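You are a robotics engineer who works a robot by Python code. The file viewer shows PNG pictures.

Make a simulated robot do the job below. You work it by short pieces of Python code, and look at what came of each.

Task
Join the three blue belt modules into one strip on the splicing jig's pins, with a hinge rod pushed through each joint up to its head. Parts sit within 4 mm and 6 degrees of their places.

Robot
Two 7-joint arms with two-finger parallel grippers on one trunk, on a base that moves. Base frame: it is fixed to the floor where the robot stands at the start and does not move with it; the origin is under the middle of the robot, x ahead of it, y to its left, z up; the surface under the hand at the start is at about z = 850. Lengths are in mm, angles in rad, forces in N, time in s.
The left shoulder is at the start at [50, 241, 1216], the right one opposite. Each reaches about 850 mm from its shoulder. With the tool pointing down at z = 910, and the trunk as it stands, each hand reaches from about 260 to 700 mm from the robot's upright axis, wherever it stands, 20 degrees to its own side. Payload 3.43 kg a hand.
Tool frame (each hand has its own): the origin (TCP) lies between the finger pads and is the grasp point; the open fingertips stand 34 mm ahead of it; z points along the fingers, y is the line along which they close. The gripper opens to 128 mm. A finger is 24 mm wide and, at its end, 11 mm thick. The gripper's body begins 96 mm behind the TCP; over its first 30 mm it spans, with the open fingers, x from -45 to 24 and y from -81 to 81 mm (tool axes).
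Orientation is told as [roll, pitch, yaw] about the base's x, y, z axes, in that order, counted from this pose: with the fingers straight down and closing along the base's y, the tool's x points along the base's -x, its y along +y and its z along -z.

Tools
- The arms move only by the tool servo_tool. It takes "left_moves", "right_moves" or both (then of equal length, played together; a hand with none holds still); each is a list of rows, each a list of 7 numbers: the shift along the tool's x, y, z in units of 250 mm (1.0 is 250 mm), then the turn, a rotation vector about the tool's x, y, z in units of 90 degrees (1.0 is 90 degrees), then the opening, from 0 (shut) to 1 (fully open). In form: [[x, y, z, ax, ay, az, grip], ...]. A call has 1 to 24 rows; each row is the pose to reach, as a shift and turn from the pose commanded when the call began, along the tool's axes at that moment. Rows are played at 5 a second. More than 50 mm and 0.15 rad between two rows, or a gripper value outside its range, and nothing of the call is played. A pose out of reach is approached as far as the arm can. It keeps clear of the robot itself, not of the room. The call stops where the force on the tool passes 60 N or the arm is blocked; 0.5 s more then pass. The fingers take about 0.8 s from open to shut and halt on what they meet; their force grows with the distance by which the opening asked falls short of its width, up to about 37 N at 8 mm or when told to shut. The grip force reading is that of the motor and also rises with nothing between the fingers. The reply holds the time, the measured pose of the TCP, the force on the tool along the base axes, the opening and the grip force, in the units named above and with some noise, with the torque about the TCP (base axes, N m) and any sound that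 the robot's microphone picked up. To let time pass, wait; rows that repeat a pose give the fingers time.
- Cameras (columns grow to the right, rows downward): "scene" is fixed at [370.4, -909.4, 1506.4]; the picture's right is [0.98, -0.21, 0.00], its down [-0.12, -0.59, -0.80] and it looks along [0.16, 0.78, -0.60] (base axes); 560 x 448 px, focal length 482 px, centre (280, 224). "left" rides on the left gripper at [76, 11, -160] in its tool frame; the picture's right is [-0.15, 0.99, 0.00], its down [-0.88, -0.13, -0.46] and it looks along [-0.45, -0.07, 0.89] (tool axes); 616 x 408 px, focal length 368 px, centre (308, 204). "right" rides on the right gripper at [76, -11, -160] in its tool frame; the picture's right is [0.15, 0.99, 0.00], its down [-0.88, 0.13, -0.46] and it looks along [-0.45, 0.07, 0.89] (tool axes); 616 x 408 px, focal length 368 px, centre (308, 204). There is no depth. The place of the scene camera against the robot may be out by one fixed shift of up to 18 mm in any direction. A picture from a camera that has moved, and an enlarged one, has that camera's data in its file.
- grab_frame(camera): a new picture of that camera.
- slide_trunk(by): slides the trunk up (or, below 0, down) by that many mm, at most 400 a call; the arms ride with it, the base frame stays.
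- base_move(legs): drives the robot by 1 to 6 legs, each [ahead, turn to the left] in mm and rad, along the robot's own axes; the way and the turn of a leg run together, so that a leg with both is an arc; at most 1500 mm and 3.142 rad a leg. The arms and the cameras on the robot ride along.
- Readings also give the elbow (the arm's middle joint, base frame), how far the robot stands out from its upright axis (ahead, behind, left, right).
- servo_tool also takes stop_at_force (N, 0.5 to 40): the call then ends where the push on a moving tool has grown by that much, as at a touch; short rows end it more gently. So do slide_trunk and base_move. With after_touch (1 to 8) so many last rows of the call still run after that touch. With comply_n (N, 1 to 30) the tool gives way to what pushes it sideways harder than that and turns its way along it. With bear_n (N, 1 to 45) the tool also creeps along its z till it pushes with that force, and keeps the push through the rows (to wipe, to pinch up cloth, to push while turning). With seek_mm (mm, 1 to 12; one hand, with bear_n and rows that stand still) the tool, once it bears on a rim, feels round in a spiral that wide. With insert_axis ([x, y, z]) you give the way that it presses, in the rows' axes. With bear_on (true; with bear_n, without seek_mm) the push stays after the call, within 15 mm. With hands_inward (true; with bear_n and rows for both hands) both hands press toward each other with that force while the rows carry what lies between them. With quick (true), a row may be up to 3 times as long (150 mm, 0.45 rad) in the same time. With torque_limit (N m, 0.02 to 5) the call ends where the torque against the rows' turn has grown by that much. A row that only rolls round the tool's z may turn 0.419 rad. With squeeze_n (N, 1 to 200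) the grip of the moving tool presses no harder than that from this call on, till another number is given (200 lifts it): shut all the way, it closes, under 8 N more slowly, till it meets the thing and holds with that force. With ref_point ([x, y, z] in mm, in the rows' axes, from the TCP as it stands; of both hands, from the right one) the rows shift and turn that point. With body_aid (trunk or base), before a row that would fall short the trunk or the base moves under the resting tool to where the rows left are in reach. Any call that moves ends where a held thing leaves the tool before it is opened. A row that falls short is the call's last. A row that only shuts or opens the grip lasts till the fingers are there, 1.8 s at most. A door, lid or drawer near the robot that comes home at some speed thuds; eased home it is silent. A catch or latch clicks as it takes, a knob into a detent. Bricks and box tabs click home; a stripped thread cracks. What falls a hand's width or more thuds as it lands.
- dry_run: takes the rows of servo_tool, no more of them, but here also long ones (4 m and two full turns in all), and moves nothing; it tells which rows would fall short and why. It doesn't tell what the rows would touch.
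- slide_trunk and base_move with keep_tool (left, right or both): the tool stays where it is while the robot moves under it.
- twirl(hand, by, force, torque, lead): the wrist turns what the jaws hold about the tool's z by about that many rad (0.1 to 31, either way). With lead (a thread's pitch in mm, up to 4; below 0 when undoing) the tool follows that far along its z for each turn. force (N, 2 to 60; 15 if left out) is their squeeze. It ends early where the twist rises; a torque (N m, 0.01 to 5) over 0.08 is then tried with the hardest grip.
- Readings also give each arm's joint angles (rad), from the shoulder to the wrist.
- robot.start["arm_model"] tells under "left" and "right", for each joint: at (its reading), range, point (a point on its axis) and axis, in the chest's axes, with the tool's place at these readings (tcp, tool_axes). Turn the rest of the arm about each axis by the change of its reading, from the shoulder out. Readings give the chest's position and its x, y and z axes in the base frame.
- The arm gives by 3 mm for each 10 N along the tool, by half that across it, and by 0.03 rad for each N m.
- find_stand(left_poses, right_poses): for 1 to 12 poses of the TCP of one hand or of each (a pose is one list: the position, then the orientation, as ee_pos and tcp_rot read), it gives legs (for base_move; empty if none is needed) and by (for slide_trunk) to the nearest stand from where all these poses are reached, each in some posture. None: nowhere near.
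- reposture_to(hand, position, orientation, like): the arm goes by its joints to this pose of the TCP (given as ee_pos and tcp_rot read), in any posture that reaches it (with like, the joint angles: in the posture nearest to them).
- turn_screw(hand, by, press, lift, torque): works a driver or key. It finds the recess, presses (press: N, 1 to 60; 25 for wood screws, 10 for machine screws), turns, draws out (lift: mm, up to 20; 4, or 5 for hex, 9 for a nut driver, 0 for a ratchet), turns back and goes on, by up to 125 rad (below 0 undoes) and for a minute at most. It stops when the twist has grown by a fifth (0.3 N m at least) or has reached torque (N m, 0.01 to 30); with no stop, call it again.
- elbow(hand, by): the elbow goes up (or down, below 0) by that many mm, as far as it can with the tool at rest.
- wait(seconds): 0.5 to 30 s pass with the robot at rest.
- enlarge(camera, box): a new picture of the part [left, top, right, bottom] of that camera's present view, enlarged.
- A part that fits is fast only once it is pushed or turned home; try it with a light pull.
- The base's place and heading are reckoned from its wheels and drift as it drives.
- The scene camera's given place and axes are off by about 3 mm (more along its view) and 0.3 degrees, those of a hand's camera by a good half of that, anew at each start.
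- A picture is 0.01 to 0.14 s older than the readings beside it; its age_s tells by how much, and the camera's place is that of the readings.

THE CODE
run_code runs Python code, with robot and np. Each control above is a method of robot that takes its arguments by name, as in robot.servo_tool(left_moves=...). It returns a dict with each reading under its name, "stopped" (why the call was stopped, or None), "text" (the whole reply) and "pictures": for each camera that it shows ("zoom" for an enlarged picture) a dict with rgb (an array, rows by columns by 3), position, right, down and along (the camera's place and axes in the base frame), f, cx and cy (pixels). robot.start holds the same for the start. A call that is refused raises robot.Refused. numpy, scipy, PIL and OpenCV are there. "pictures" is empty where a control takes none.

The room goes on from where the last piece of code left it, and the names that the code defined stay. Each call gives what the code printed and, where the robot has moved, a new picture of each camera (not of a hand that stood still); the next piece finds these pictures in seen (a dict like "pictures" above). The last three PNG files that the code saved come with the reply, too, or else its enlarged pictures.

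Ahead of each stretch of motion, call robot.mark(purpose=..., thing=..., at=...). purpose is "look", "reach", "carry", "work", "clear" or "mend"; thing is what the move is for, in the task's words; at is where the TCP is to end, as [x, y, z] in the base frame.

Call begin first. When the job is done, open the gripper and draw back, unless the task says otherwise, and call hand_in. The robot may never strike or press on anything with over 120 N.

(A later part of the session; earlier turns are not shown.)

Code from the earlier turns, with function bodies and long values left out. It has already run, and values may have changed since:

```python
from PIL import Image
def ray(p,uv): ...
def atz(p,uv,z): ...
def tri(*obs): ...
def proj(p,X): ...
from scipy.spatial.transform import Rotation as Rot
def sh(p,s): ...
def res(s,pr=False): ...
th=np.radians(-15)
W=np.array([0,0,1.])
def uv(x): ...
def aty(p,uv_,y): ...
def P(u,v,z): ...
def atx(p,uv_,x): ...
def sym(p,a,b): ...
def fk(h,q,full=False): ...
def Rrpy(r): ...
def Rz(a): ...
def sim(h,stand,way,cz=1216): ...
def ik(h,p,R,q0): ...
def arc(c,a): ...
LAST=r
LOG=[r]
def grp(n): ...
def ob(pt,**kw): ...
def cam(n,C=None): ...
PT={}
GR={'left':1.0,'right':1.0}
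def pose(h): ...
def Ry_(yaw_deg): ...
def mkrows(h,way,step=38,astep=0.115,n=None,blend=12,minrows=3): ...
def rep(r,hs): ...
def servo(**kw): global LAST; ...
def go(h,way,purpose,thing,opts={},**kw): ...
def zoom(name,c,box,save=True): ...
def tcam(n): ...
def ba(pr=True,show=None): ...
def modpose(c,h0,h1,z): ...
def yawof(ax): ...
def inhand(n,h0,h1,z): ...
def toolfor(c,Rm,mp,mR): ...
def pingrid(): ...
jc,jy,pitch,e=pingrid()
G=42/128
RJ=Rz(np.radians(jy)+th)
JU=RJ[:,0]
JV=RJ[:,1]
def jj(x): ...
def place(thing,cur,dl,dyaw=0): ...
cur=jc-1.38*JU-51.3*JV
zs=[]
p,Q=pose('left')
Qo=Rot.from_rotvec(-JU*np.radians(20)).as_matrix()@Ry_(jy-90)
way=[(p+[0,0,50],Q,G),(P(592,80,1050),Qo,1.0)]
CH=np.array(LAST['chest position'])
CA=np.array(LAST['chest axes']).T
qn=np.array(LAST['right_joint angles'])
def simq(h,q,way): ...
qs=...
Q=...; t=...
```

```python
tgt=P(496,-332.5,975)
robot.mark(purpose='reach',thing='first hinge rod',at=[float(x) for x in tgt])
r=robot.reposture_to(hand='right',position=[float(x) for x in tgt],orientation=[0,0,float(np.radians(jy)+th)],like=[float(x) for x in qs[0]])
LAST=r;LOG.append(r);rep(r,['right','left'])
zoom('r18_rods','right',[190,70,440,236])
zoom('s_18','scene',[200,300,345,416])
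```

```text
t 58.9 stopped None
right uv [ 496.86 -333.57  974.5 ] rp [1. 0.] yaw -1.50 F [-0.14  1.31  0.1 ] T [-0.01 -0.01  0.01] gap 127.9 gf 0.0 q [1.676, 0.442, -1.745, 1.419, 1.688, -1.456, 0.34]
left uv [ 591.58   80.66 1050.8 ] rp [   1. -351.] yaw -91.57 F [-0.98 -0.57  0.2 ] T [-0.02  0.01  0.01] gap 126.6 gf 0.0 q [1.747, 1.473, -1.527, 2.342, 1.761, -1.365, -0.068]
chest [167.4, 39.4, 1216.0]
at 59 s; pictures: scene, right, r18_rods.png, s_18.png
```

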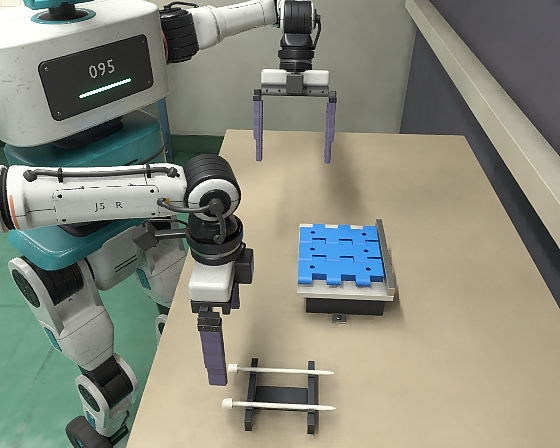

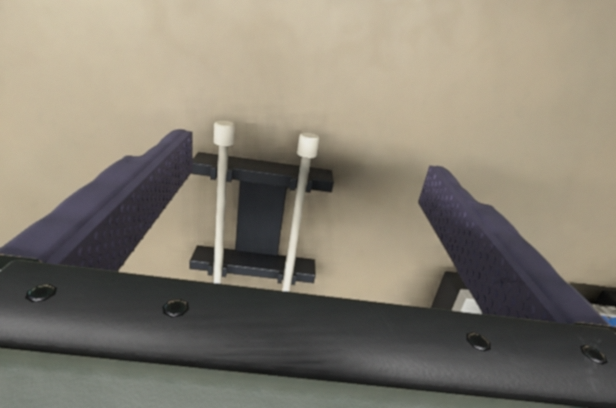

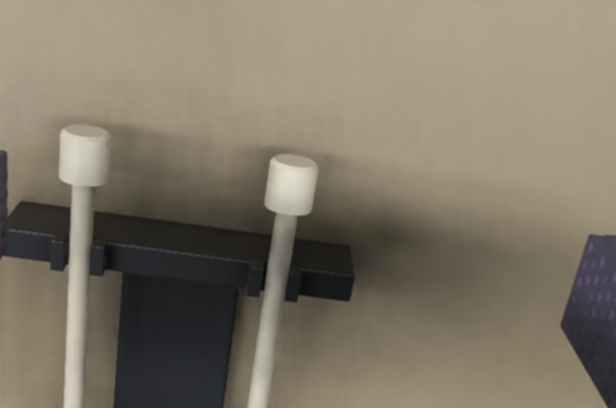

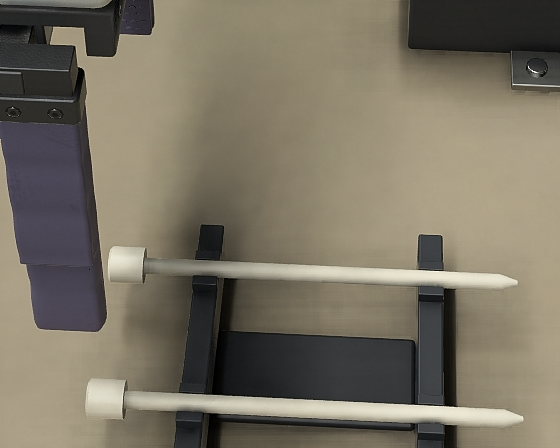

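```python
ob('h1',r18_rods=(291,184.5));ob('h0',r18_rods=(84,155.5))
ob('k0',l17_j=(327.5,296.5),s_17=(104,310));ob('k1',l17_j=(326,210.5),s_17=(105,203.7));ob('k2',l17_j=(325,103.5),s_17=(107,104.3));ob('k3',l17_j=(600,262.7),s_17=(437.5,323))
ba(show=('h','t','k','p'))
c=cam('r18_rods')
for p in [(291,184.5),(266,182),(316,188),(274,220),(296,222),(259,406),(84,155.5),(74,406)]: print(p,uv(atz(c,p,880)))
cs=cam('s_rods2')
for p in [(75,117),(114.5,119.5),(515,137),(50.5,261),(92.5,263),(521,284)]: print(p,uv(atz(cs,p,880)))
print(robot.dry_run(right_moves=mkrows('right',[(P(*w),Ry_(jy),.3) for w in [(495,-333,905),(470,-300,960),(430,-67,946),(595,-71,946)]]))['text'])
```

```text
s [12.28  1.14 -2.47] [-1.11  7.13 -1.89]
l [-1.18  1.46  3.44] [-2.05  3.89 -0.39]
r [-1.16 -0.48  1.31] [ 0.25 -1.19 -2.07]
d [ -1.02   6.67 -24.44] pad [-0.56  0.2  -0.41] cost 60.79327365287645 [ 0.15  0.53  3.44 -0.1  -0.96  1.12 -0.15  0.38  0.78 -1.24 -0.24 -0.19
 -0.22 -0.07  0.94 -0.09 -3.37 -2.2  -1.26  1.64]
pn0 [ 628.88 -147.15  922.2 ] [0.3, 0.5, 1.2, 0.2, 0.5]
pn1 [630.37 -96.16 922.  ] [0.4, 1.3, 2.2, 0.4, 0.4]
pn2 [631.34 -45.6  922.09] [0.5, 1.4, 2.6]
pf0 [ 728.84 -149.79  922.36] [0.7, 1.1, 0.1, 0.3]
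pf1 [730.19 -98.82 922.36] [0.8, 0.9, 0.4, 0.2, 0.3]
pf2 [731.46 -47.6  921.43] [0.6, 0.7]
t0 [ 656.95 -396.6   879.2 ] [0.5, 0.8, 0.8, 1.4]
t1 [ 658.64 -336.45  879.24] [0.2, 0.3, 0.3]
h0 [ 500.93 -392.89  880.08] [0.9, 0.4, 0.8, 0.5]
h1 [ 502.52 -332.95  879.62] [0.1, 0.7, 1.0, 0.8]
k0 [ 628.52 -147.34  926.71] [0.0, 0.0]
k1 [630.23 -97.47 926.63] [0.0, 0.0]
k2 [632.29 -46.42 926.51] [0.2, 0.2]
k3 [ 728.27 -149.87  926.7 ] [0.5, 0.4]
(291, 184.5) [ 502.41 -333.19  880.  ]
(266, 182) [ 502.55 -340.46  880.  ]
(316, 188) [ 502.58 -325.86  880.  ]
(274, 220) [ 513.83 -336.84  880.  ]
(296, 222) [ 513.66 -330.32  880.  ]
(259, 406) [ 578.56 -334.37  880.  ]
(84, 155.5) [ 501.08 -392.86  880.  ]
(74, 406) [ 585.93 -394.54  880.  ]
(75, 117) [ 495.13 -332.76  880.  ]
(114.5, 119.5) [ 509.95 -333.43  880.  ]
(515, 137) [ 658.63 -336.68  880.  ]
(50.5, 261) [ 493.26 -392.64  880.  ]
(92.5, 263) [ 507.98 -392.99  880.  ]
(521, 284) [ 656.85 -396.71  880.  ]
every row is in reach
at 59 s; pictures: scene
```

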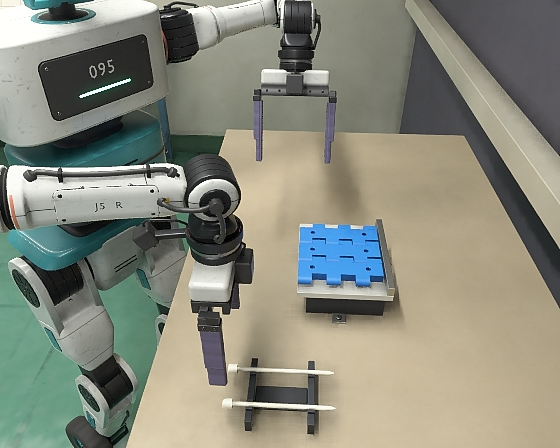

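```python
GO=30/128
r=go('right',[(P(495.5,-333,930),Ry_(-1.35),GO)],'reach','first hinge rod',step=12)
zoom('r19_rod','right',[220,100,400,219])
zoom('s_19','scene',[200,330,294,405])
```

```text
t 60.2 stopped None
right uv [ 493.06 -332.52  930.7 ] rp [-5.  2.] yaw -1.50 F [-0.48 -0.13  0.4 ] T [-0.04 -0.    0.01] gap 29.6 gf 0.1 q [1.597, 0.436, -1.772, 1.419, 1.62, -1.391, 0.354]
  > right joints allow a turn about the tool's z of: [2.618, -3.316]
chest [167.5, 39.4, 1216.0]
at 60 s; pictures: scene, right, r19_rod.png, s_19.png
```

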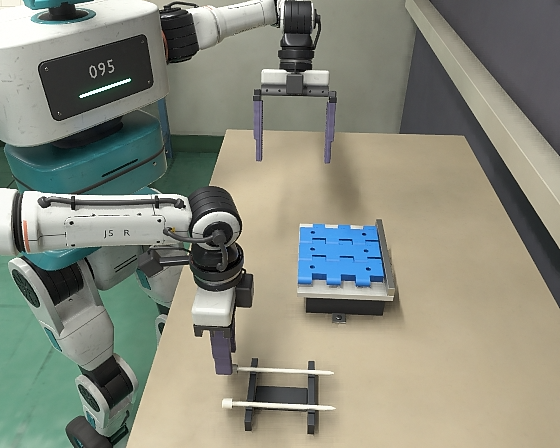

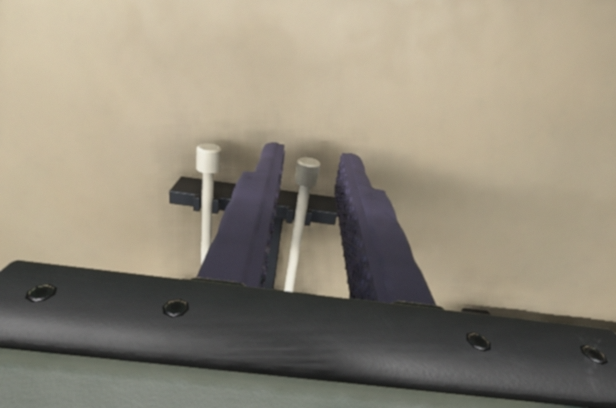

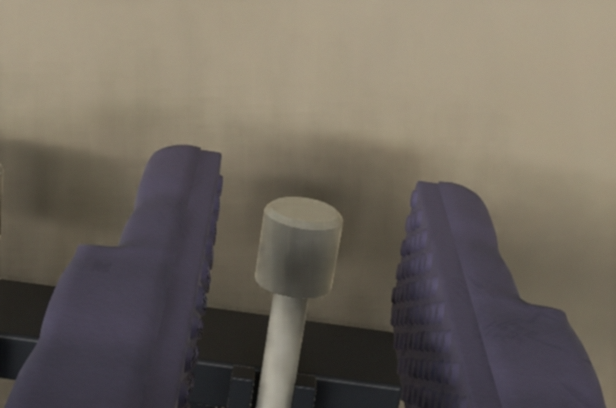

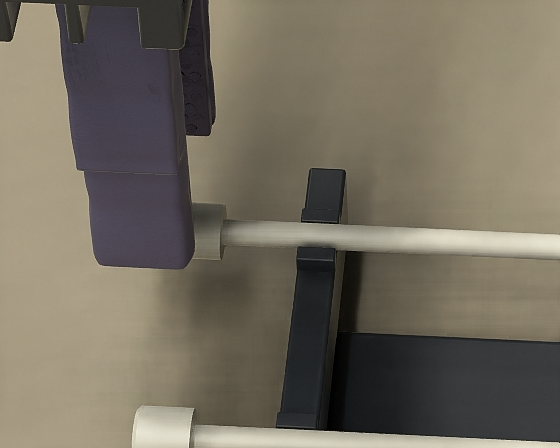

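```python
c=cam('r19_rod');hc=atz(c,(298.5,247),879.7);print(uv(hc))
t=tcam('r19_rod');print(atz(t,(221,153),33.6),atz(t,(417,182),33.6))
g=hc-7*JU;g[2]=906.7
r=go('right',[(g,Ry_(-1.35),GO)],'reach','first hinge rod',opts=dict(stop_at_force=5),step=10)
p,Q=pose('right');print(Q.T@(hc-p))
e=Q.T@(hc-p)
if r['stopped'] is None and abs(e[1])<1.6 and -9.5<e[0]<-5.3:
    r=servo(right_moves=[[0,0,0,0,0,0,0]])
zoom('r20_rod','right',[220,100,400,219])
zoom('s_20','scene',[200,330,294,405])
```

```text
[ 501.63 -334.05  879.7 ]
[ 12.05 -16.37  33.6 ] [12.03 14.85 33.6 ]
t 61.7 stopped None
right uv [ 495.5  -333.11  906.7 ] rp [4. 3.] yaw -1.39 F [0.57 0.57 0.1 ] T [-0.01  0.03  0.02] gap 29.6 gf 0.0 q [1.573, 0.421, -1.803, 1.386, 1.621, -1.344, 0.335]
  > right joints allow a turn about the tool's z of: [2.618, -3.316]
chest [167.8, 38.0, 1214.3]
[-6.24 -0.9  26.98]
t 62.5 stopped None
right uv [ 495.43 -333.23  906.8 ] rp [4. 3.] yaw -1.39 F [-0.47  0.6   0.2 ] T [-0.02  0.   -0.04] gap 12.1 gf 37.4 q [1.573, 0.421, -1.803, 1.386, 1.62, -1.346, 0.337]
  > left_mean force: [0.12, -0.27, 0.13]
  > right_mean force: [-0.34, 0.05, 0.02]
  > right joints allow a turn about the tool's z of: [2.618, -3.316]
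chest [167.6, 38.0, 1214.4]
at 63 s; pictures: scene, right, r20_rod.png, s_20.png
```

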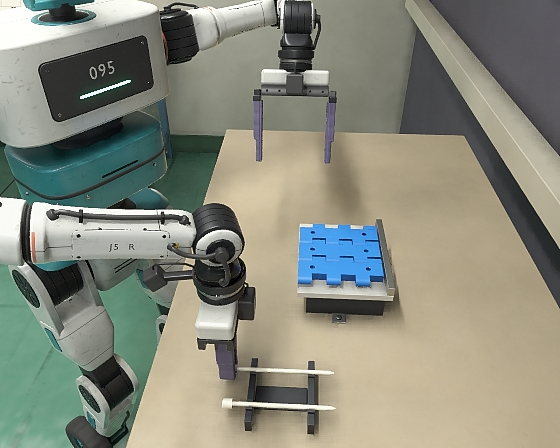

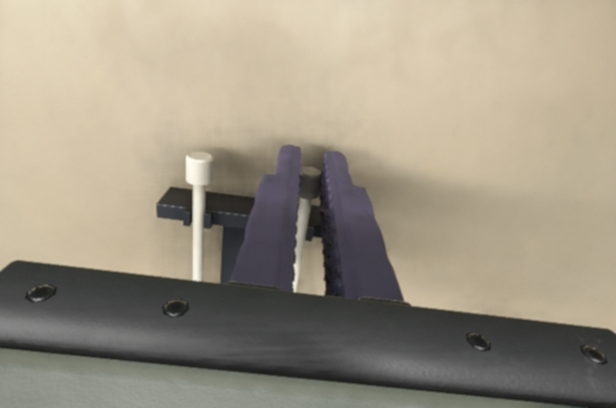

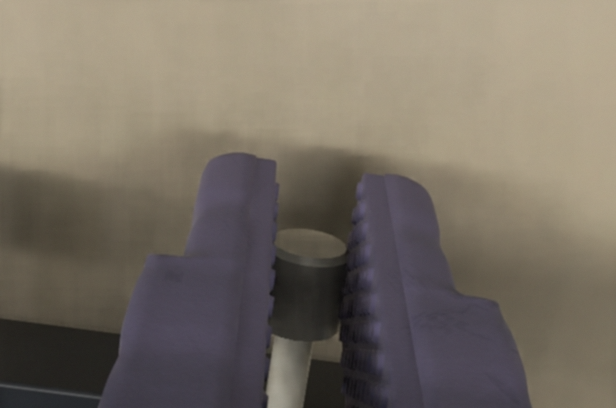

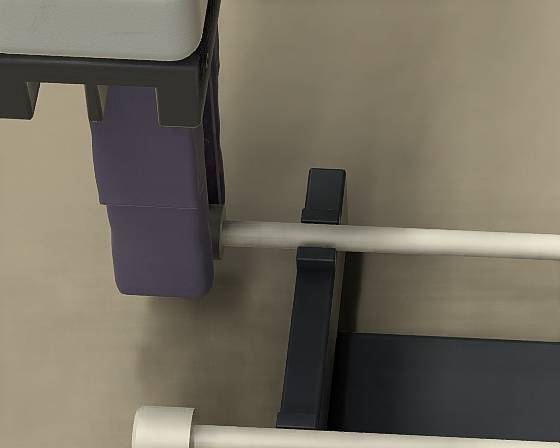

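```python
H1=(PT['k1']+PT['k2'])/2-25.2*JU;H1[2]=918.8
H0=(PT['k1']+PT['k0'])/2-25.2*JU;H0[2]=918.8
p,Q=pose('right');tipT=Q.T@(PT['t1']+P(0,.3,.4)-p);print(tipT,uv(H1),uv(H0))
Qi=Rz(np.radians(jy+1.39))@Q
pt=H1-8*JU-Qi@tipT;print(uv(pt))
way=[(p+[0,0,28],Q,0),(P(428,-235,950),Qi,0),(pt-4*JU-25*JV,Qi,0),(pt,Qi,0)]
t=robot.dry_run(right_moves=mkrows('right',way))['text'];print(t)
if t.startswith('every'):
    r=go('right',way,'carry','first hinge rod',step=32,blend=10)
    zoom('l21_j','left',[290,170,392,238])
    zoom('s_21','scene',[270,220,330,268])
    zoom('s_21w','scene',[200,195,330,299])
```

```text
[-163.32    0.92   26.67] [606.07 -71.29 918.8 ] [ 604.18 -121.75  918.8 ]
[434.86 -67.93 945.96]
every row is in reach
t 65.5 stopped None
right uv [433.75 -68.26 944.9 ] rp [4. 1.] yaw -1.50 F [0.06 0.53 0.5 ] T [ 0.01  0.   -0.01] gap 12.1 gf 37.5 q [1.646, 0.065, -1.744, 1.862, 1.599, -1.386, 1.164]
  > right joints allow a turn about the tool's z of: [1.92, -4.014]
chest [168.0, 38.5, 1216.0]
at 66 s; pictures: scene, right, l21_j.png, s_21.png, s_21w.png
```

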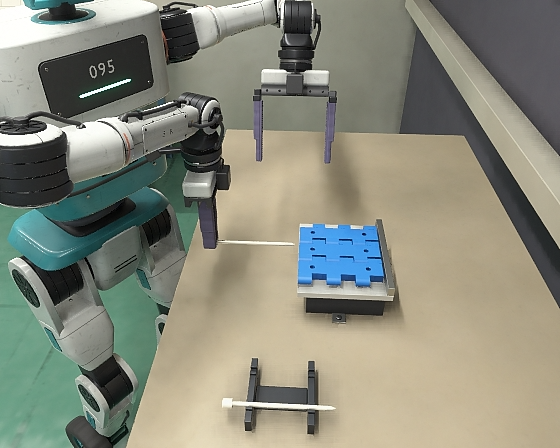

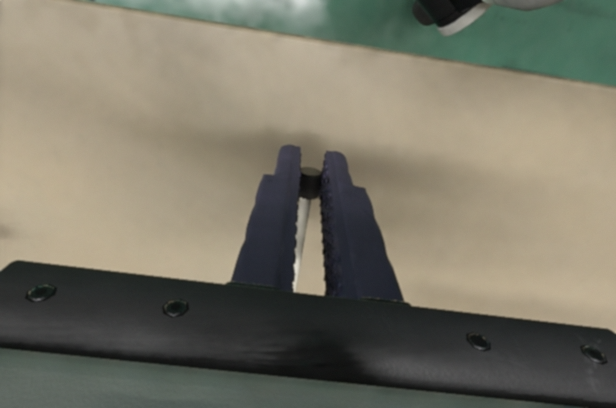

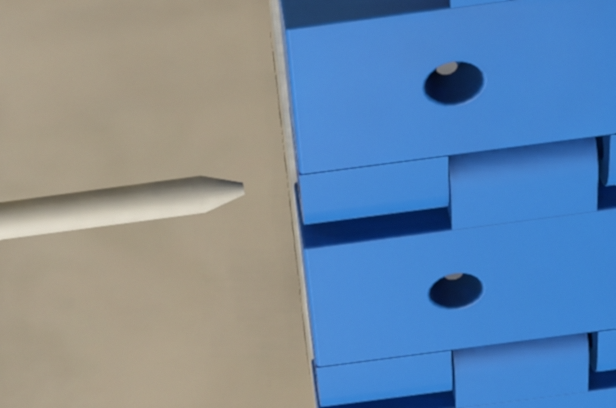

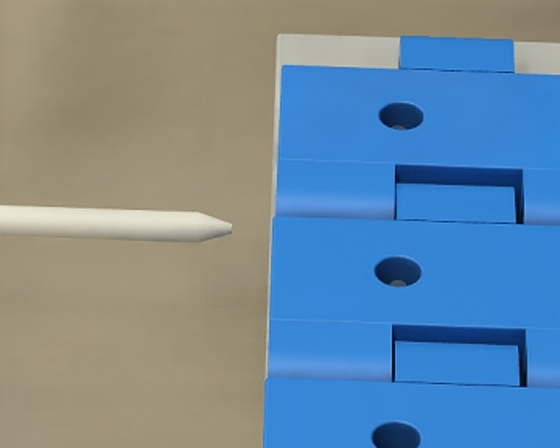

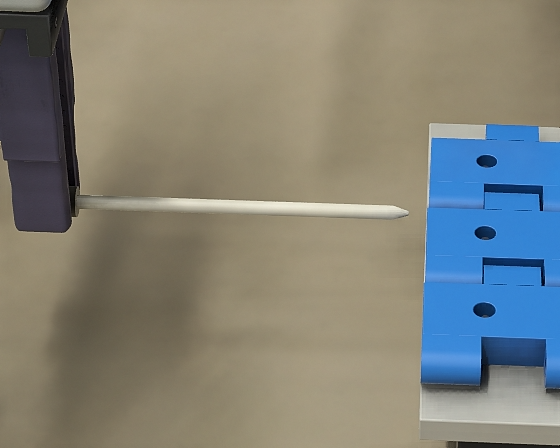

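```python
def T2(ln,sn,a,b):
    x,e=tri((cam(ln),a),(cam(sn),b));print(jj(x),e);return x
tip=T2('l21_j','s_21',(243.5,188.5),(232,228.5))
a=T2('l21_j','s_21',(453.7,83),(401.3,115.7));b=T2('l21_j','s_21',(455.7,290.3),(398,271.7))
hole=(a+b)/2-25.2*JU-[0,0,7.9];print(RJ.T@(hole-tip))
# bore position in the module, from the early picture of a module's end
c=cam('l1_B');o,d=ray(c,(156,283));n=PT['B1']-PT['B0'];n/=np.linalg.norm(n)
x=o+d*((PT['Bc1']-o)@n)/(d@n);print('bore',(x-PT['B0'])@np.cross(W,n),x[2]-PT['Bc1'][2])
zoom('l21_w','left',[185,170,385,302])
```

```text
[-83.42  21.49 917.48] [0.33, 0.33]
[-48.68  49.43 926.8 ] [0.12, 0.12]
[-49.43  -1.52 926.75] [0.03, 0.03]
[9.17 2.46 1.39]
bore -25.51233727839717 -8.665758150401302
at 66 s; pictures: l21_w.png
```

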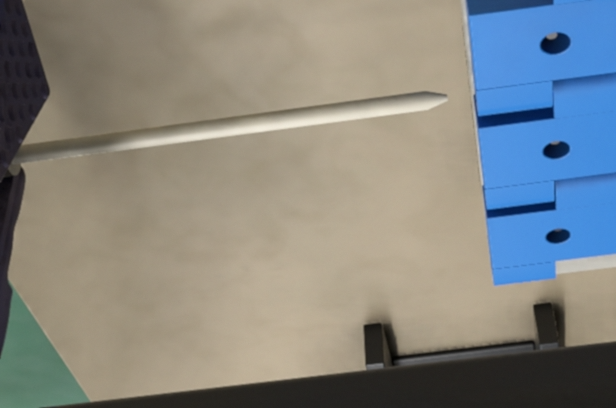

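```python
def line3(v1,a1,b1,v2,a2,b2):
    n1=np.cross(ray(cam(v1),a1)[1],ray(cam(v1),b1)[1]);n2=np.cross(ray(cam(v2),a2)[1],ray(cam(v2),b2)[1])
    d=np.cross(n1,n2);d/=np.linalg.norm(d);return d*np.sign(d@JU)
dr=line3('l21_w',(446,97),(20,154.5),'s_21w',(409,213),(80,202));print(RJ.T@dr*1000)
p,Q=pose('right');print(jj(p+Q@[-14,0,27]),jj(tip-149*dr),Q.T@(tip-p))
c=cam('s_f2');o,d=ray(c,(248,405));q=atz(c,(229,385.5),866.3);x=o+d*((q-o)@n)/(d@n);print((x-q)@np.cross(W,n),x[2]-q[2])
for pp in [(239,404),(257,406)]:
    o,d=ray(c,pp);x=o+d*((q-o)@n)/(d@n);print((x-q)@np.cross(W,n))
cs=cam('s_17')
for pp in [(107,104.3),(412.5,115.7),(105,203.7),(424,215),(104,310),(437.5,323)]: print(jj(atz(cs,pp,926.7)))
```

```text
[999.99   5.18   0.41]
[-232.69   22.85  917.89] [-232.42   20.72  917.42] [-163.27   -1.28   27.25]
-8.61225285248397 -8.377745120922441
-4.799281538763718
-12.419309335607453
[-48.62  49.54 926.7 ]
[ 51.2   49.33 926.7 ]
[-49.42  -1.4  926.7 ]
[ 50.35  -1.1  926.7 ]
[-49.86 -51.22 926.7 ]
[ 49.81 -51.26 926.7 ]
at 66 s; pictures: none, as the robot has not moved
```

```python
p,Q=pose('right');tipT=Q.T@(tip-p);B1=hole.copy();B1[2]=918.65
Qi=Rz(-0.004)@Q
def tippos():
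    p,Q=pose('right');return p+Q@tipT
r=go('right',[(B1-1.5*JU-Qi@tipT,Qi,0)],'work','first hinge rod',opts=dict(stop_at_force=4),step=5,minrows=2)
print(RJ.T@(B1-tippos()))
zoom('l22_j','left',[290,170,392,238])
zoom('s_22','scene',[270,220,330,268])
```

```text
t 66.4 stopped None
right uv [442.23 -65.16 947.3 ] rp [4. 4.] yaw -1.33 F [0.19 0.05 0.3 ] T [-0.01  0.04 -0.04] gap 12.1 gf 37.3 q [1.644, 0.044, -1.737, 1.827, 1.606, -1.393, 1.15]
  > right joints allow a turn about the tool's z of: [1.92, -4.014]
chest [168.1, 38.5, 1216.0]
[ 0.84 -1.35 -0.74]
at 66 s; pictures: scene, right, l22_j.png, s_22.png
```

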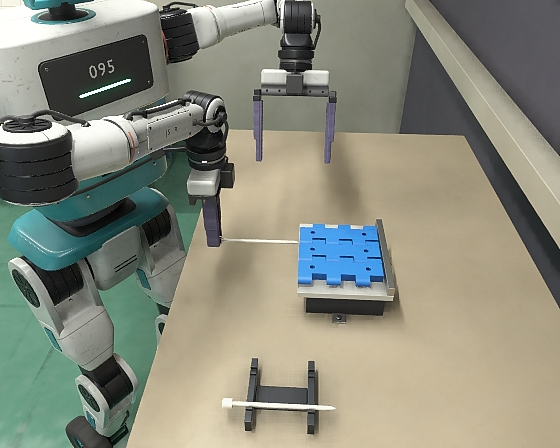

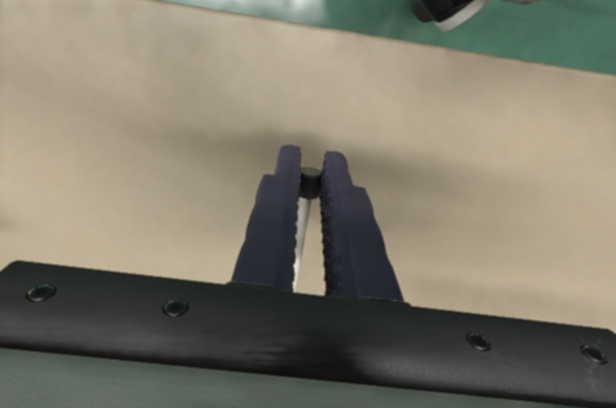

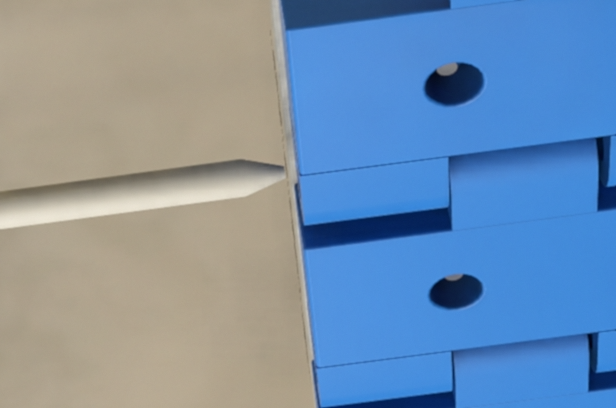

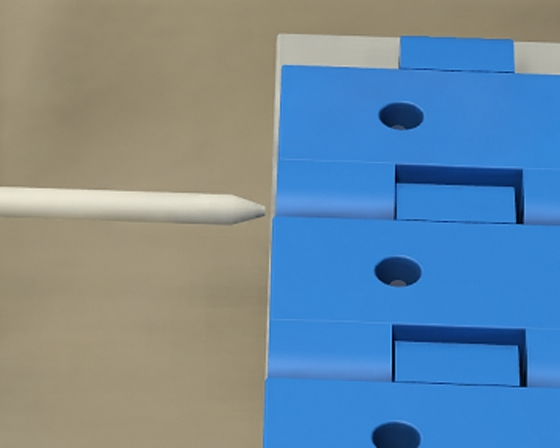

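```python
tip=T2('l22_j','s_22',(285,172),(265,210.5))
a=T2('l22_j','s_22',(454,83.7),(401.3,115.7));b=T2('l22_j','s_22',(456,291),(398,271.7))
e=RJ.T@((a+b)/2-25.2*JU-[0,0,8.15]-tip);print(e)
def push(thing,dist,ev,ez,n,**opts):
    p,Q=pose('right');rows=[]
    for i in range(1,n+1):
        d=JU*dist*i/n+JV*ev+W*ez
        rows.append([float(x) for x in Q.T@d/250]+[0,0,0,GR['right']])
    robot.mark(purpose='work',thing=thing,at=[float(x) for x in p+d])
    return servo(right_moves=rows,**opts)
if np.hypot(e[1],e[2])<2.3:
    r=push('first hinge rod',14,0.6*e[1],0.6*e[2],3,stop_at_force=6)
    print(RJ.T@(B1-tippos()))
    if r['stopped'] is None:
        r=push('first hinge rod',139,0,0,24,stop_at_force=10,comply_n=3)
        print(RJ.T@(B1-tippos()))
zoom('l23_j','left',[290,170,392,238])
zoom('s_23','scene',[260,205,354,280])
```

```text
[-76.41  26.   918.92] [0.02, 0.02]
[-48.63  49.49 926.76] [0.07, 0.07]
[-49.37  -1.47 926.72] [0.03, 0.03]
[ 2.21 -2.   -0.33]
t 67.4 stopped None
right uv [455.04 -67.74 948.6 ] rp [ 5. -4.] yaw -1.44 F [ 0.97  1.4  -0.4 ] T [0.03 0.08 0.  ] gap 12.1 gf 37.3 q [1.639, 0.028, -1.733, 1.775, 1.606, -1.395, 1.115]
  > right joints allow a turn about the tool's z of: [1.92, -4.014]
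chest [168.2, 38.5, 1216.0]
[-12.24   1.2   -3.35]
t 73.3 stopped None
right uv [593.52 -69.14 946.3 ] rp [6. 3.] yaw -1.56 F [-2.76 -0.53 -0.3 ] T [-0.04  0.1   0.03] gap 12.1 gf 37.0 q [1.566, -0.283, -1.691, 1.009, 1.635, -1.466, 0.667]
  > right joints allow a turn about the tool's z of: [2.269, -3.665]
chest [167.5, 38.6, 1216.0]
[-150.52   -0.66    0.09]
at 73 s; pictures: scene, right, l23_j.png, s_23.png
```

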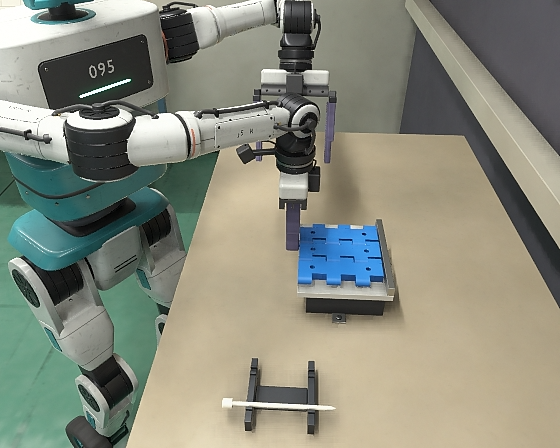

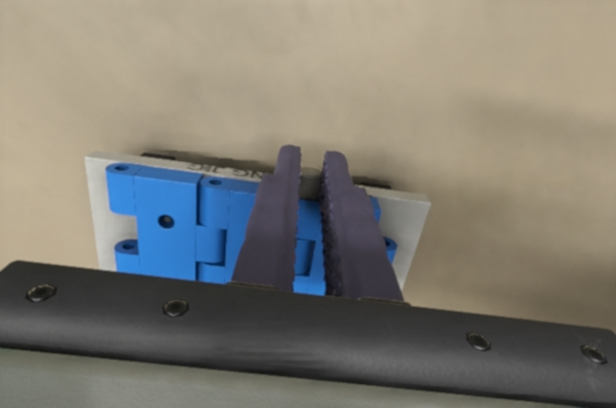

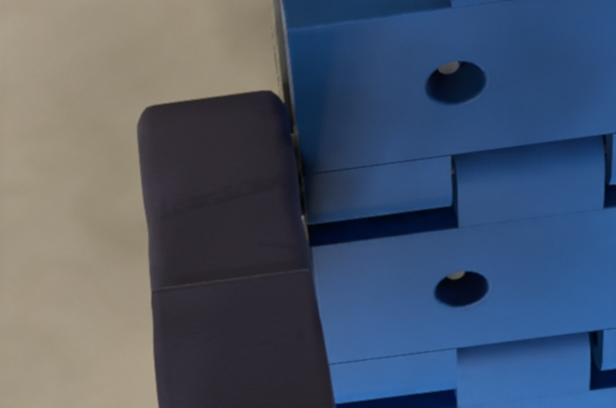

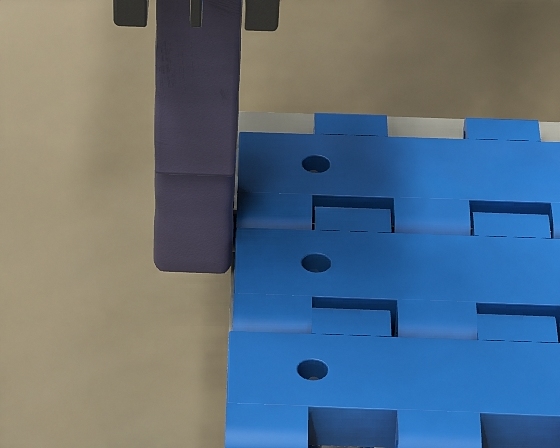

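```python
r=push('first hinge rod',4.5,0,0,4,stop_at_force=13)
print(RJ.T@(B1-tippos()))
zoom('r24_rod','right',[220,100,400,219])
zoom('l24_j','left',[290,170,392,238])
zoom('s_24','scene',[280,225,320,257])
```

```text
t 74.2 stopped None
right uv [593.71 -69.09 946.3 ] rp [4. 7.] yaw -1.44 F [-10.87  -1.57   1.1 ] T [-0.07  0.2   0.01] gap 12.1 gf 36.6 q [1.564, -0.291, -1.691, 0.993, 1.637, -1.473, 0.656]
  > right joints allow a turn about the tool's z of: [2.269, -3.665]
chest [166.7, 39.0, 1216.4]
[-150.6    -0.99    0.74]
at 74 s; pictures: scene, r24_rod.png, l24_j.png, s_24.png
```

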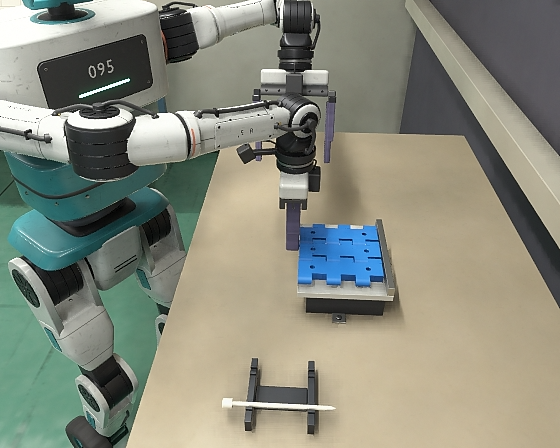

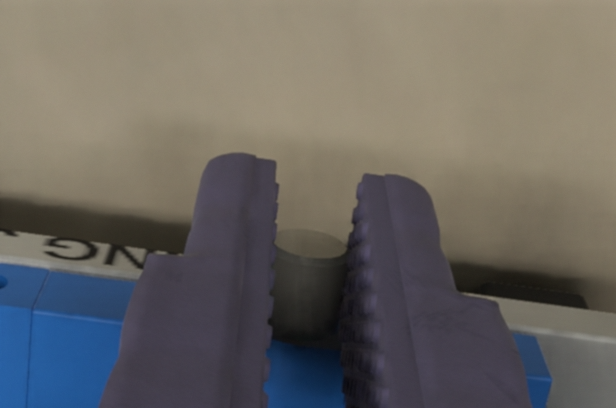

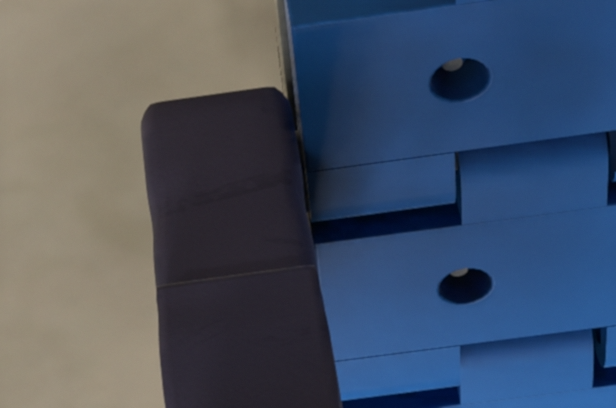

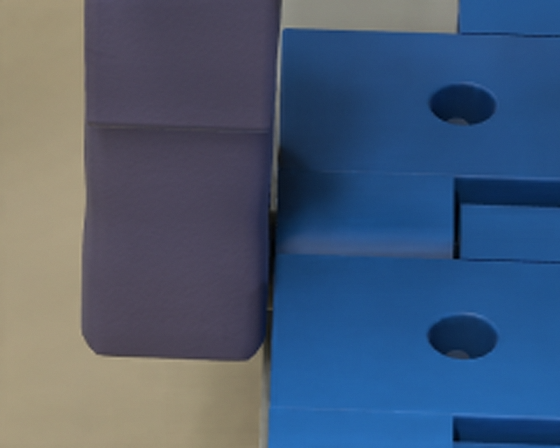

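```python
def bright(n,c,box,gam=0.45):
    a=np.mean([zoom(n,c,box,False)['rgb'] for i in range(2)],0)/255
    Image.fromarray((255*np.clip(a*1.3,0,1)**gam).astype(np.uint8)).save(n+'.png')
bright('l24_b','left',[318,183,366,215])
bright('s_24b','scene',[288,235,312,254])
bright('r24_b','right',[275,160,350,210])
```

```text
at 74 s; pictures: l24_b.png, s_24b.png, r24_b.png
```

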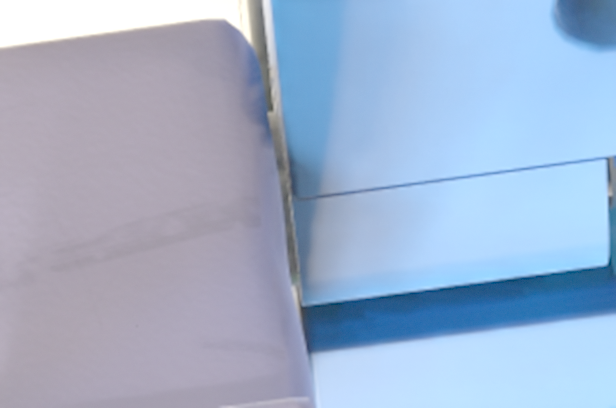

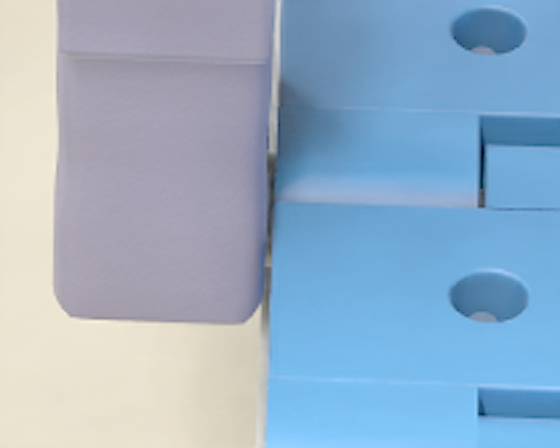

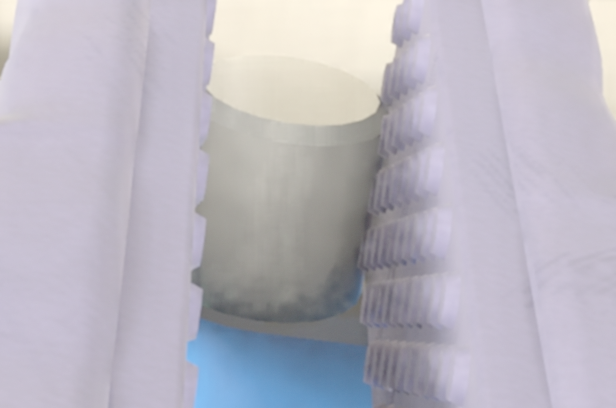

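```python
p,Q=pose('right')
g0=P(501-7.8,-393.2,930)
way=[(p+P(-25,0,35),Q,GO),(g0+P(5,35,40),Ry_(-1.35),GO),(g0,Ry_(-1.35),GO)]
robot.mark(purpose='clear',thing='first hinge rod',at=[float(x) for x in p])
servo(right_moves=[[3/250,0,0,0,0,0,0],[3/250,0,0,0,0,0,GO]])
if LAST['right_finger_gap']>25:
    r=go('right',way,'reach','second hinge rod')
    zoom('r25_rod','right',[220,100,400,219])
    zoom('l25_j','left',[290,170,392,238])
    zoom('s_25','scene',[280,225,320,257])
```

```text
t 75.1 stopped None
right uv [595.77 -69.06 947.8 ] rp [ 5. -1.] yaw -1.39 F [-1.89 -0.3   1.  ] T [-0.    0.05 -0.04] gap 30.3 gf 0.2 q [1.566, -0.29, -1.689, 1.0, 1.632, -1.468, 0.663]
  > right joints allow a turn about the tool's z of: [2.269, -3.665]
chest [167.1, 37.2, 1215.1]
t 78.2 stopped None
right uv [ 492.35 -392.44  929.5 ] rp [-1. -3.] yaw -1.27 F [ 0.03 -0.51 -0.1 ] T [-0.01  0.02 -0.02] gap 30.3 gf 0.0 q [1.552, 0.487, -1.709, 1.278, 1.595, -1.421, 0.164]
  > right joints allow a turn about the tool's z of: [2.793, -3.142]
chest [167.3, 37.1, 1215.6]
at 78 s; pictures: scene, right, r25_rod.png, l25_j.png, s_25.png
```

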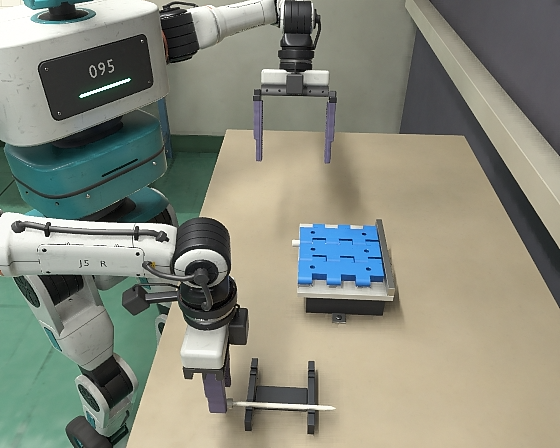

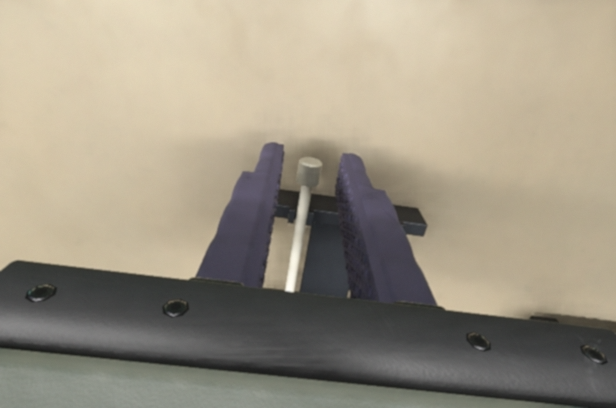

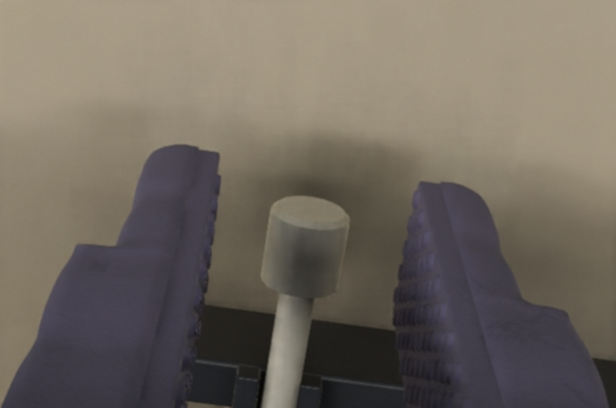

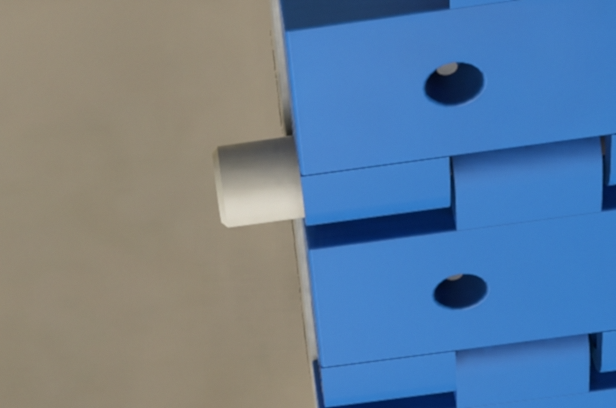

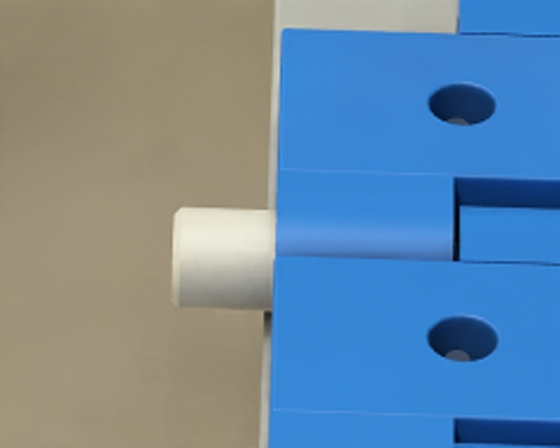

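```python
c=cam('r25_rod');hc=atz(c,(304.7,246.5),879.8);print(uv(hc))
g=hc-7.3*JU+0.5*JV;g[2]=906.8
r=go('right',[(g,Ry_(-1.35),GO)],'reach','second hinge rod',opts=dict(stop_at_force=5),step=10)
p,Q=pose('right');e=Q.T@(hc-p);print(e)
if r['stopped'] is None and abs(e[1]+.6)<1.6 and -9.3<e[0]<-5.5:
    r=servo(right_moves=[[0,0,0,0,0,0,0]])
zoom('r26_rod','right',[220,100,400,219])
zoom('s_26','scene',[200,340,345,448])
```

```text
[ 500.6  -393.28  879.8 ]
t 79.5 stopped None
right uv [ 494.61 -395.46  907.2 ] rp [-3.  6.] yaw -1.27 F [-0.33 -0.3   0.6 ] T [0.   0.02 0.02] gap 30.3 gf 0.0 q [1.511, 0.468, -1.717, 1.237, 1.576, -1.396, 0.147]
  > right joints allow a turn about the tool's z of: [2.793, -3.142]
chest [167.4, 37.1, 1215.6]
[-6.1   2.39 27.36]
at 80 s; pictures: scene, right, r26_rod.png, s_26.png
```

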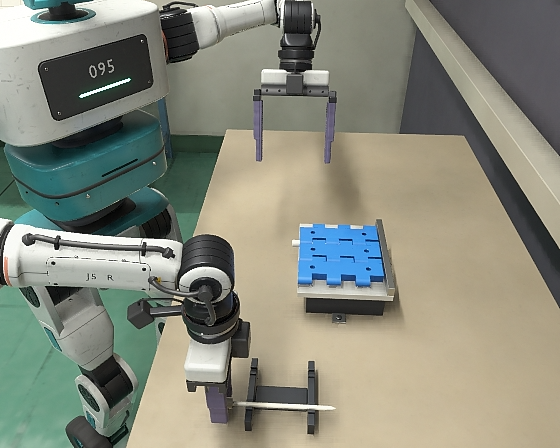

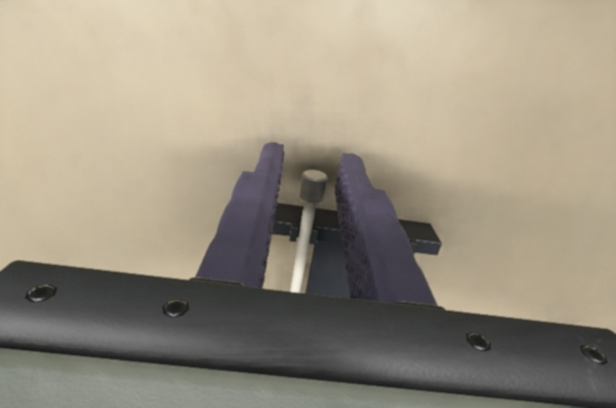

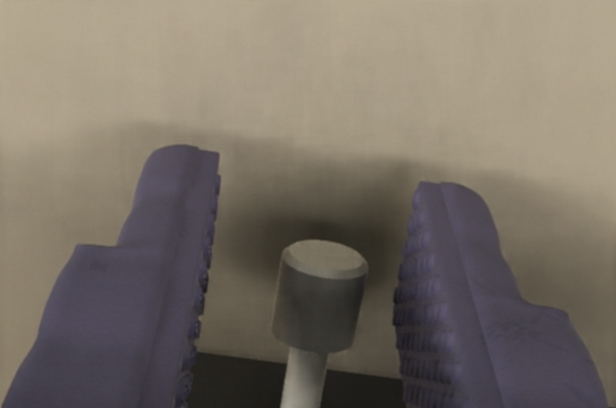

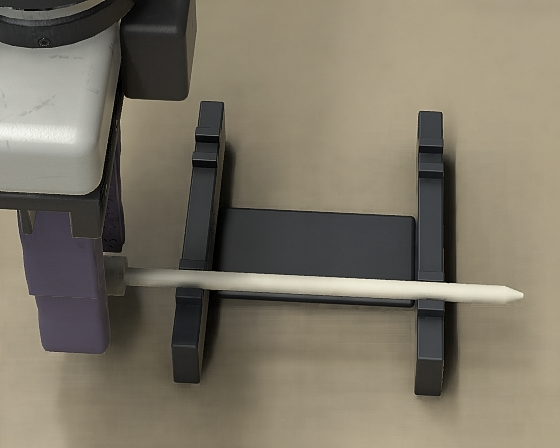

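```python
r=servo(right_moves=[[0,1.8/250,0,0,0,0,GO],[0,1.8/250,0,0,0,0,0]])
zoom('r27_rod','right',[220,100,400,219])
zoom('s_27','scene',[200,340,345,448])
```

```text
t 80.4 stopped None
right uv [ 494.02 -392.51  906.4 ] rp [-3.  6.] yaw -1.27 F [ 0.08 -0.29  0.3 ] T [-0.01  0.02 -0.02] gap 12.4 gf 37.3 q [1.511, 0.468, -1.717, 1.244, 1.574, -1.395, 0.155]
  > right joints allow a turn about the tool's z of: [2.793, -3.142]
chest [167.4, 37.1, 1215.6]
at 80 s; pictures: scene, right, r27_rod.png, s_27.png
```

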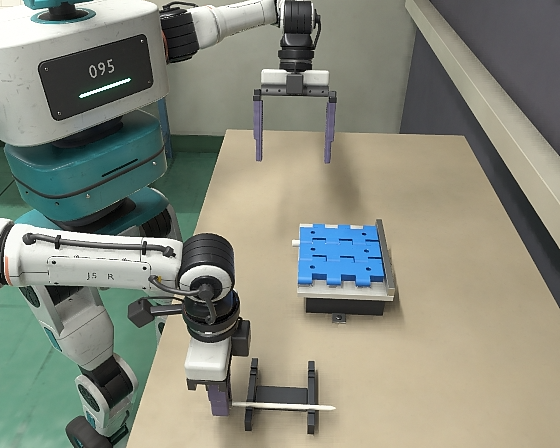

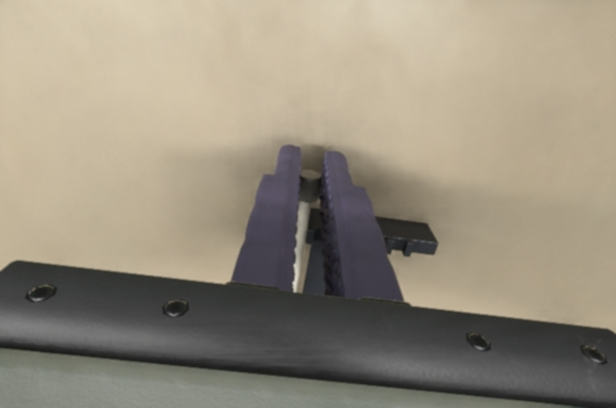

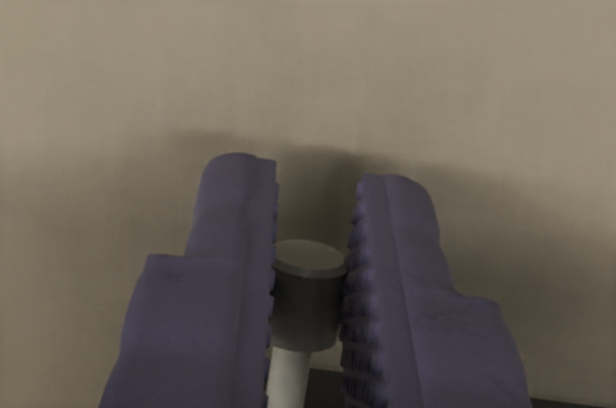

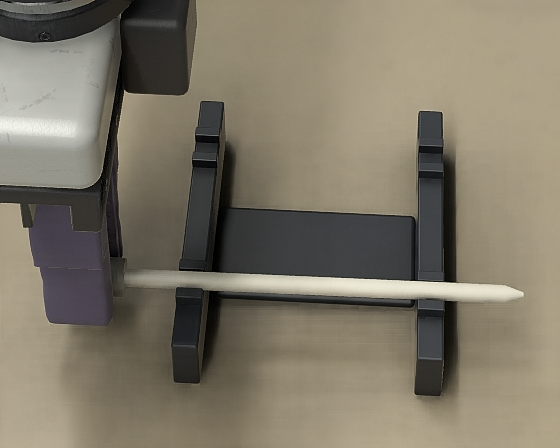

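```python
p,Q=pose('right');tipT=Q.T@(PT['t0']+P(1,0,.4)-p);tipT[1]=0;print(tipT)
Qi=Rz(np.radians(jy+1.3))@Q
pt=H0-6*JU+1.3*JV-Qi@tipT;print(uv(pt))
way=[(p+[0,0,28],Q,0),(P(428,-245,950),Qi,0),(pt-4*JU-25*JV,Qi,0),(pt,Qi,0)]
t=robot.dry_run(right_moves=mkrows('right',way))['text'];print(t)
if t.startswith('every'):
    r=go('right',way,'carry','second hinge rod',step=32,blend=10)
    a=zoom('l28_w','left',[185,190,385,322],False);b=zoom('s_28w','scene',[200,205,330,309],False)
    Image.fromarray(np.concatenate([a['rgb'][:,:560],b['rgb']],0)).save('w.png')
    zoom('l28_j','left',[290,200,392,268])
    zoom('s_28','scene',[270,235,330,283])
```

```text
[-164.14    0.     25.82]
[ 434.29 -116.09  945.6 ]
every row is in reach
t 83.5 stopped None
right uv [ 435.31 -115.05  947.2 ] rp [3. 2.] yaw -1.79 F [-0.62 -0.37  0.1 ] T [0.01 0.01 0.  ] gap 12.4 gf 37.4 q [1.593, 0.202, -1.702, 1.885, 1.555, -1.443, 1.066]
  > right joints allow a turn about the tool's z of: [1.92, -4.014]
chest [167.4, 38.6, 1216.6]
at 83 s; pictures: scene, right, w.png, l28_j.png, s_28.png
```

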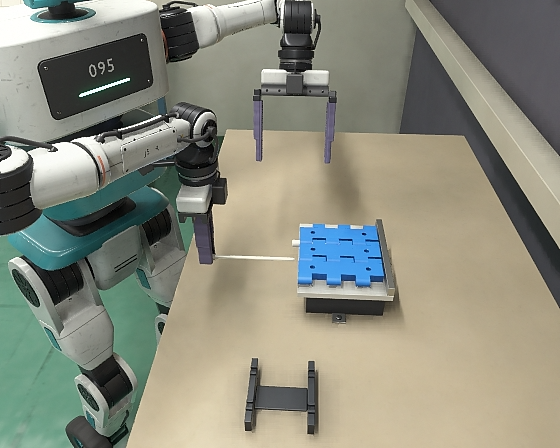

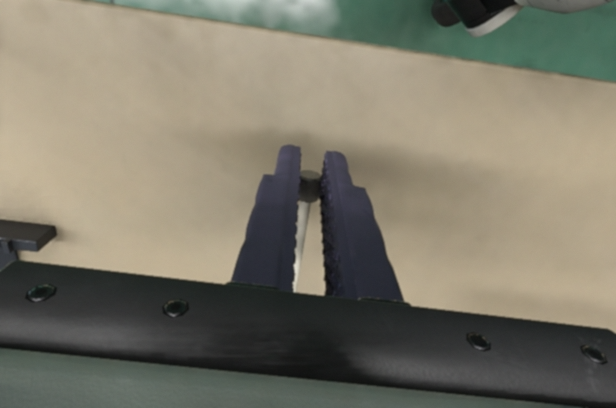

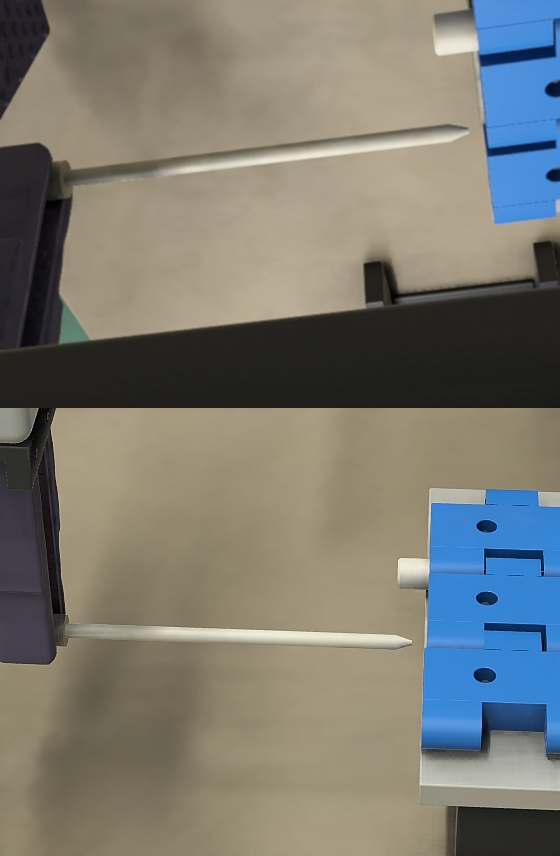

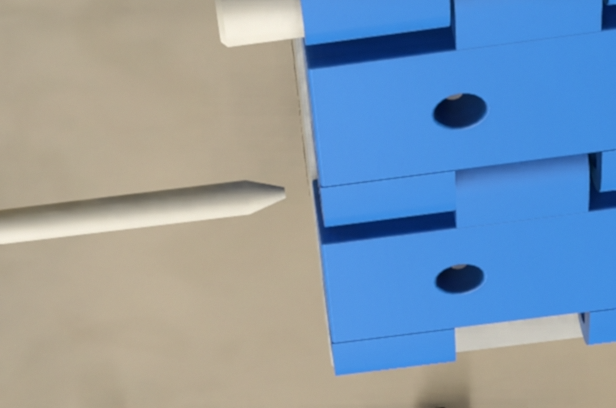

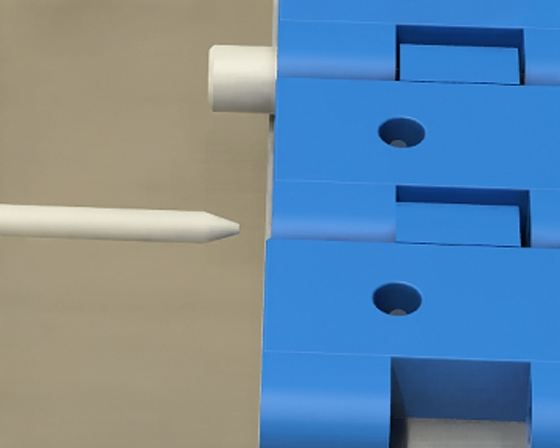

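```python
tip=T2('l28_j','s_28',(285,192.5),(239,228.5))
a=T2('l28_j','s_28',(460,110.5),(401.7,132.7));b=T2('l28_j','s_28',(459.7,278.7),(397.3,299))
B0=a-25.2*JU-25.2*JV-[0,0,8.15];print(RJ.T@(B0-tip),RJ.T@((a+b)/2-25.2*JU-[0,0,8.15]-tip))
dr=line3('l28_w',(468,131),(72,177.5),'s_28w',(412,642.5-408),(70,631-408));print(RJ.T@dr*1000)
p,Q=pose('right');tipT=Q.T@(tip-p);print(tipT)
```

```text
[-81.92 -25.51 920.37] [1.38, 1.38]
[-49.97  -1.37 926.24] [1.34, 1.34]
[-51.02 -51.25 926.33] [1.37, 1.37]
[ 6.74 -1.07 -2.29] [ 6.22 -0.8  -2.24]
[999.95  -3.73   9.31]
[-162.04   -0.71   26.5 ]
at 83 s; pictures: none, as the robot has not moved
```

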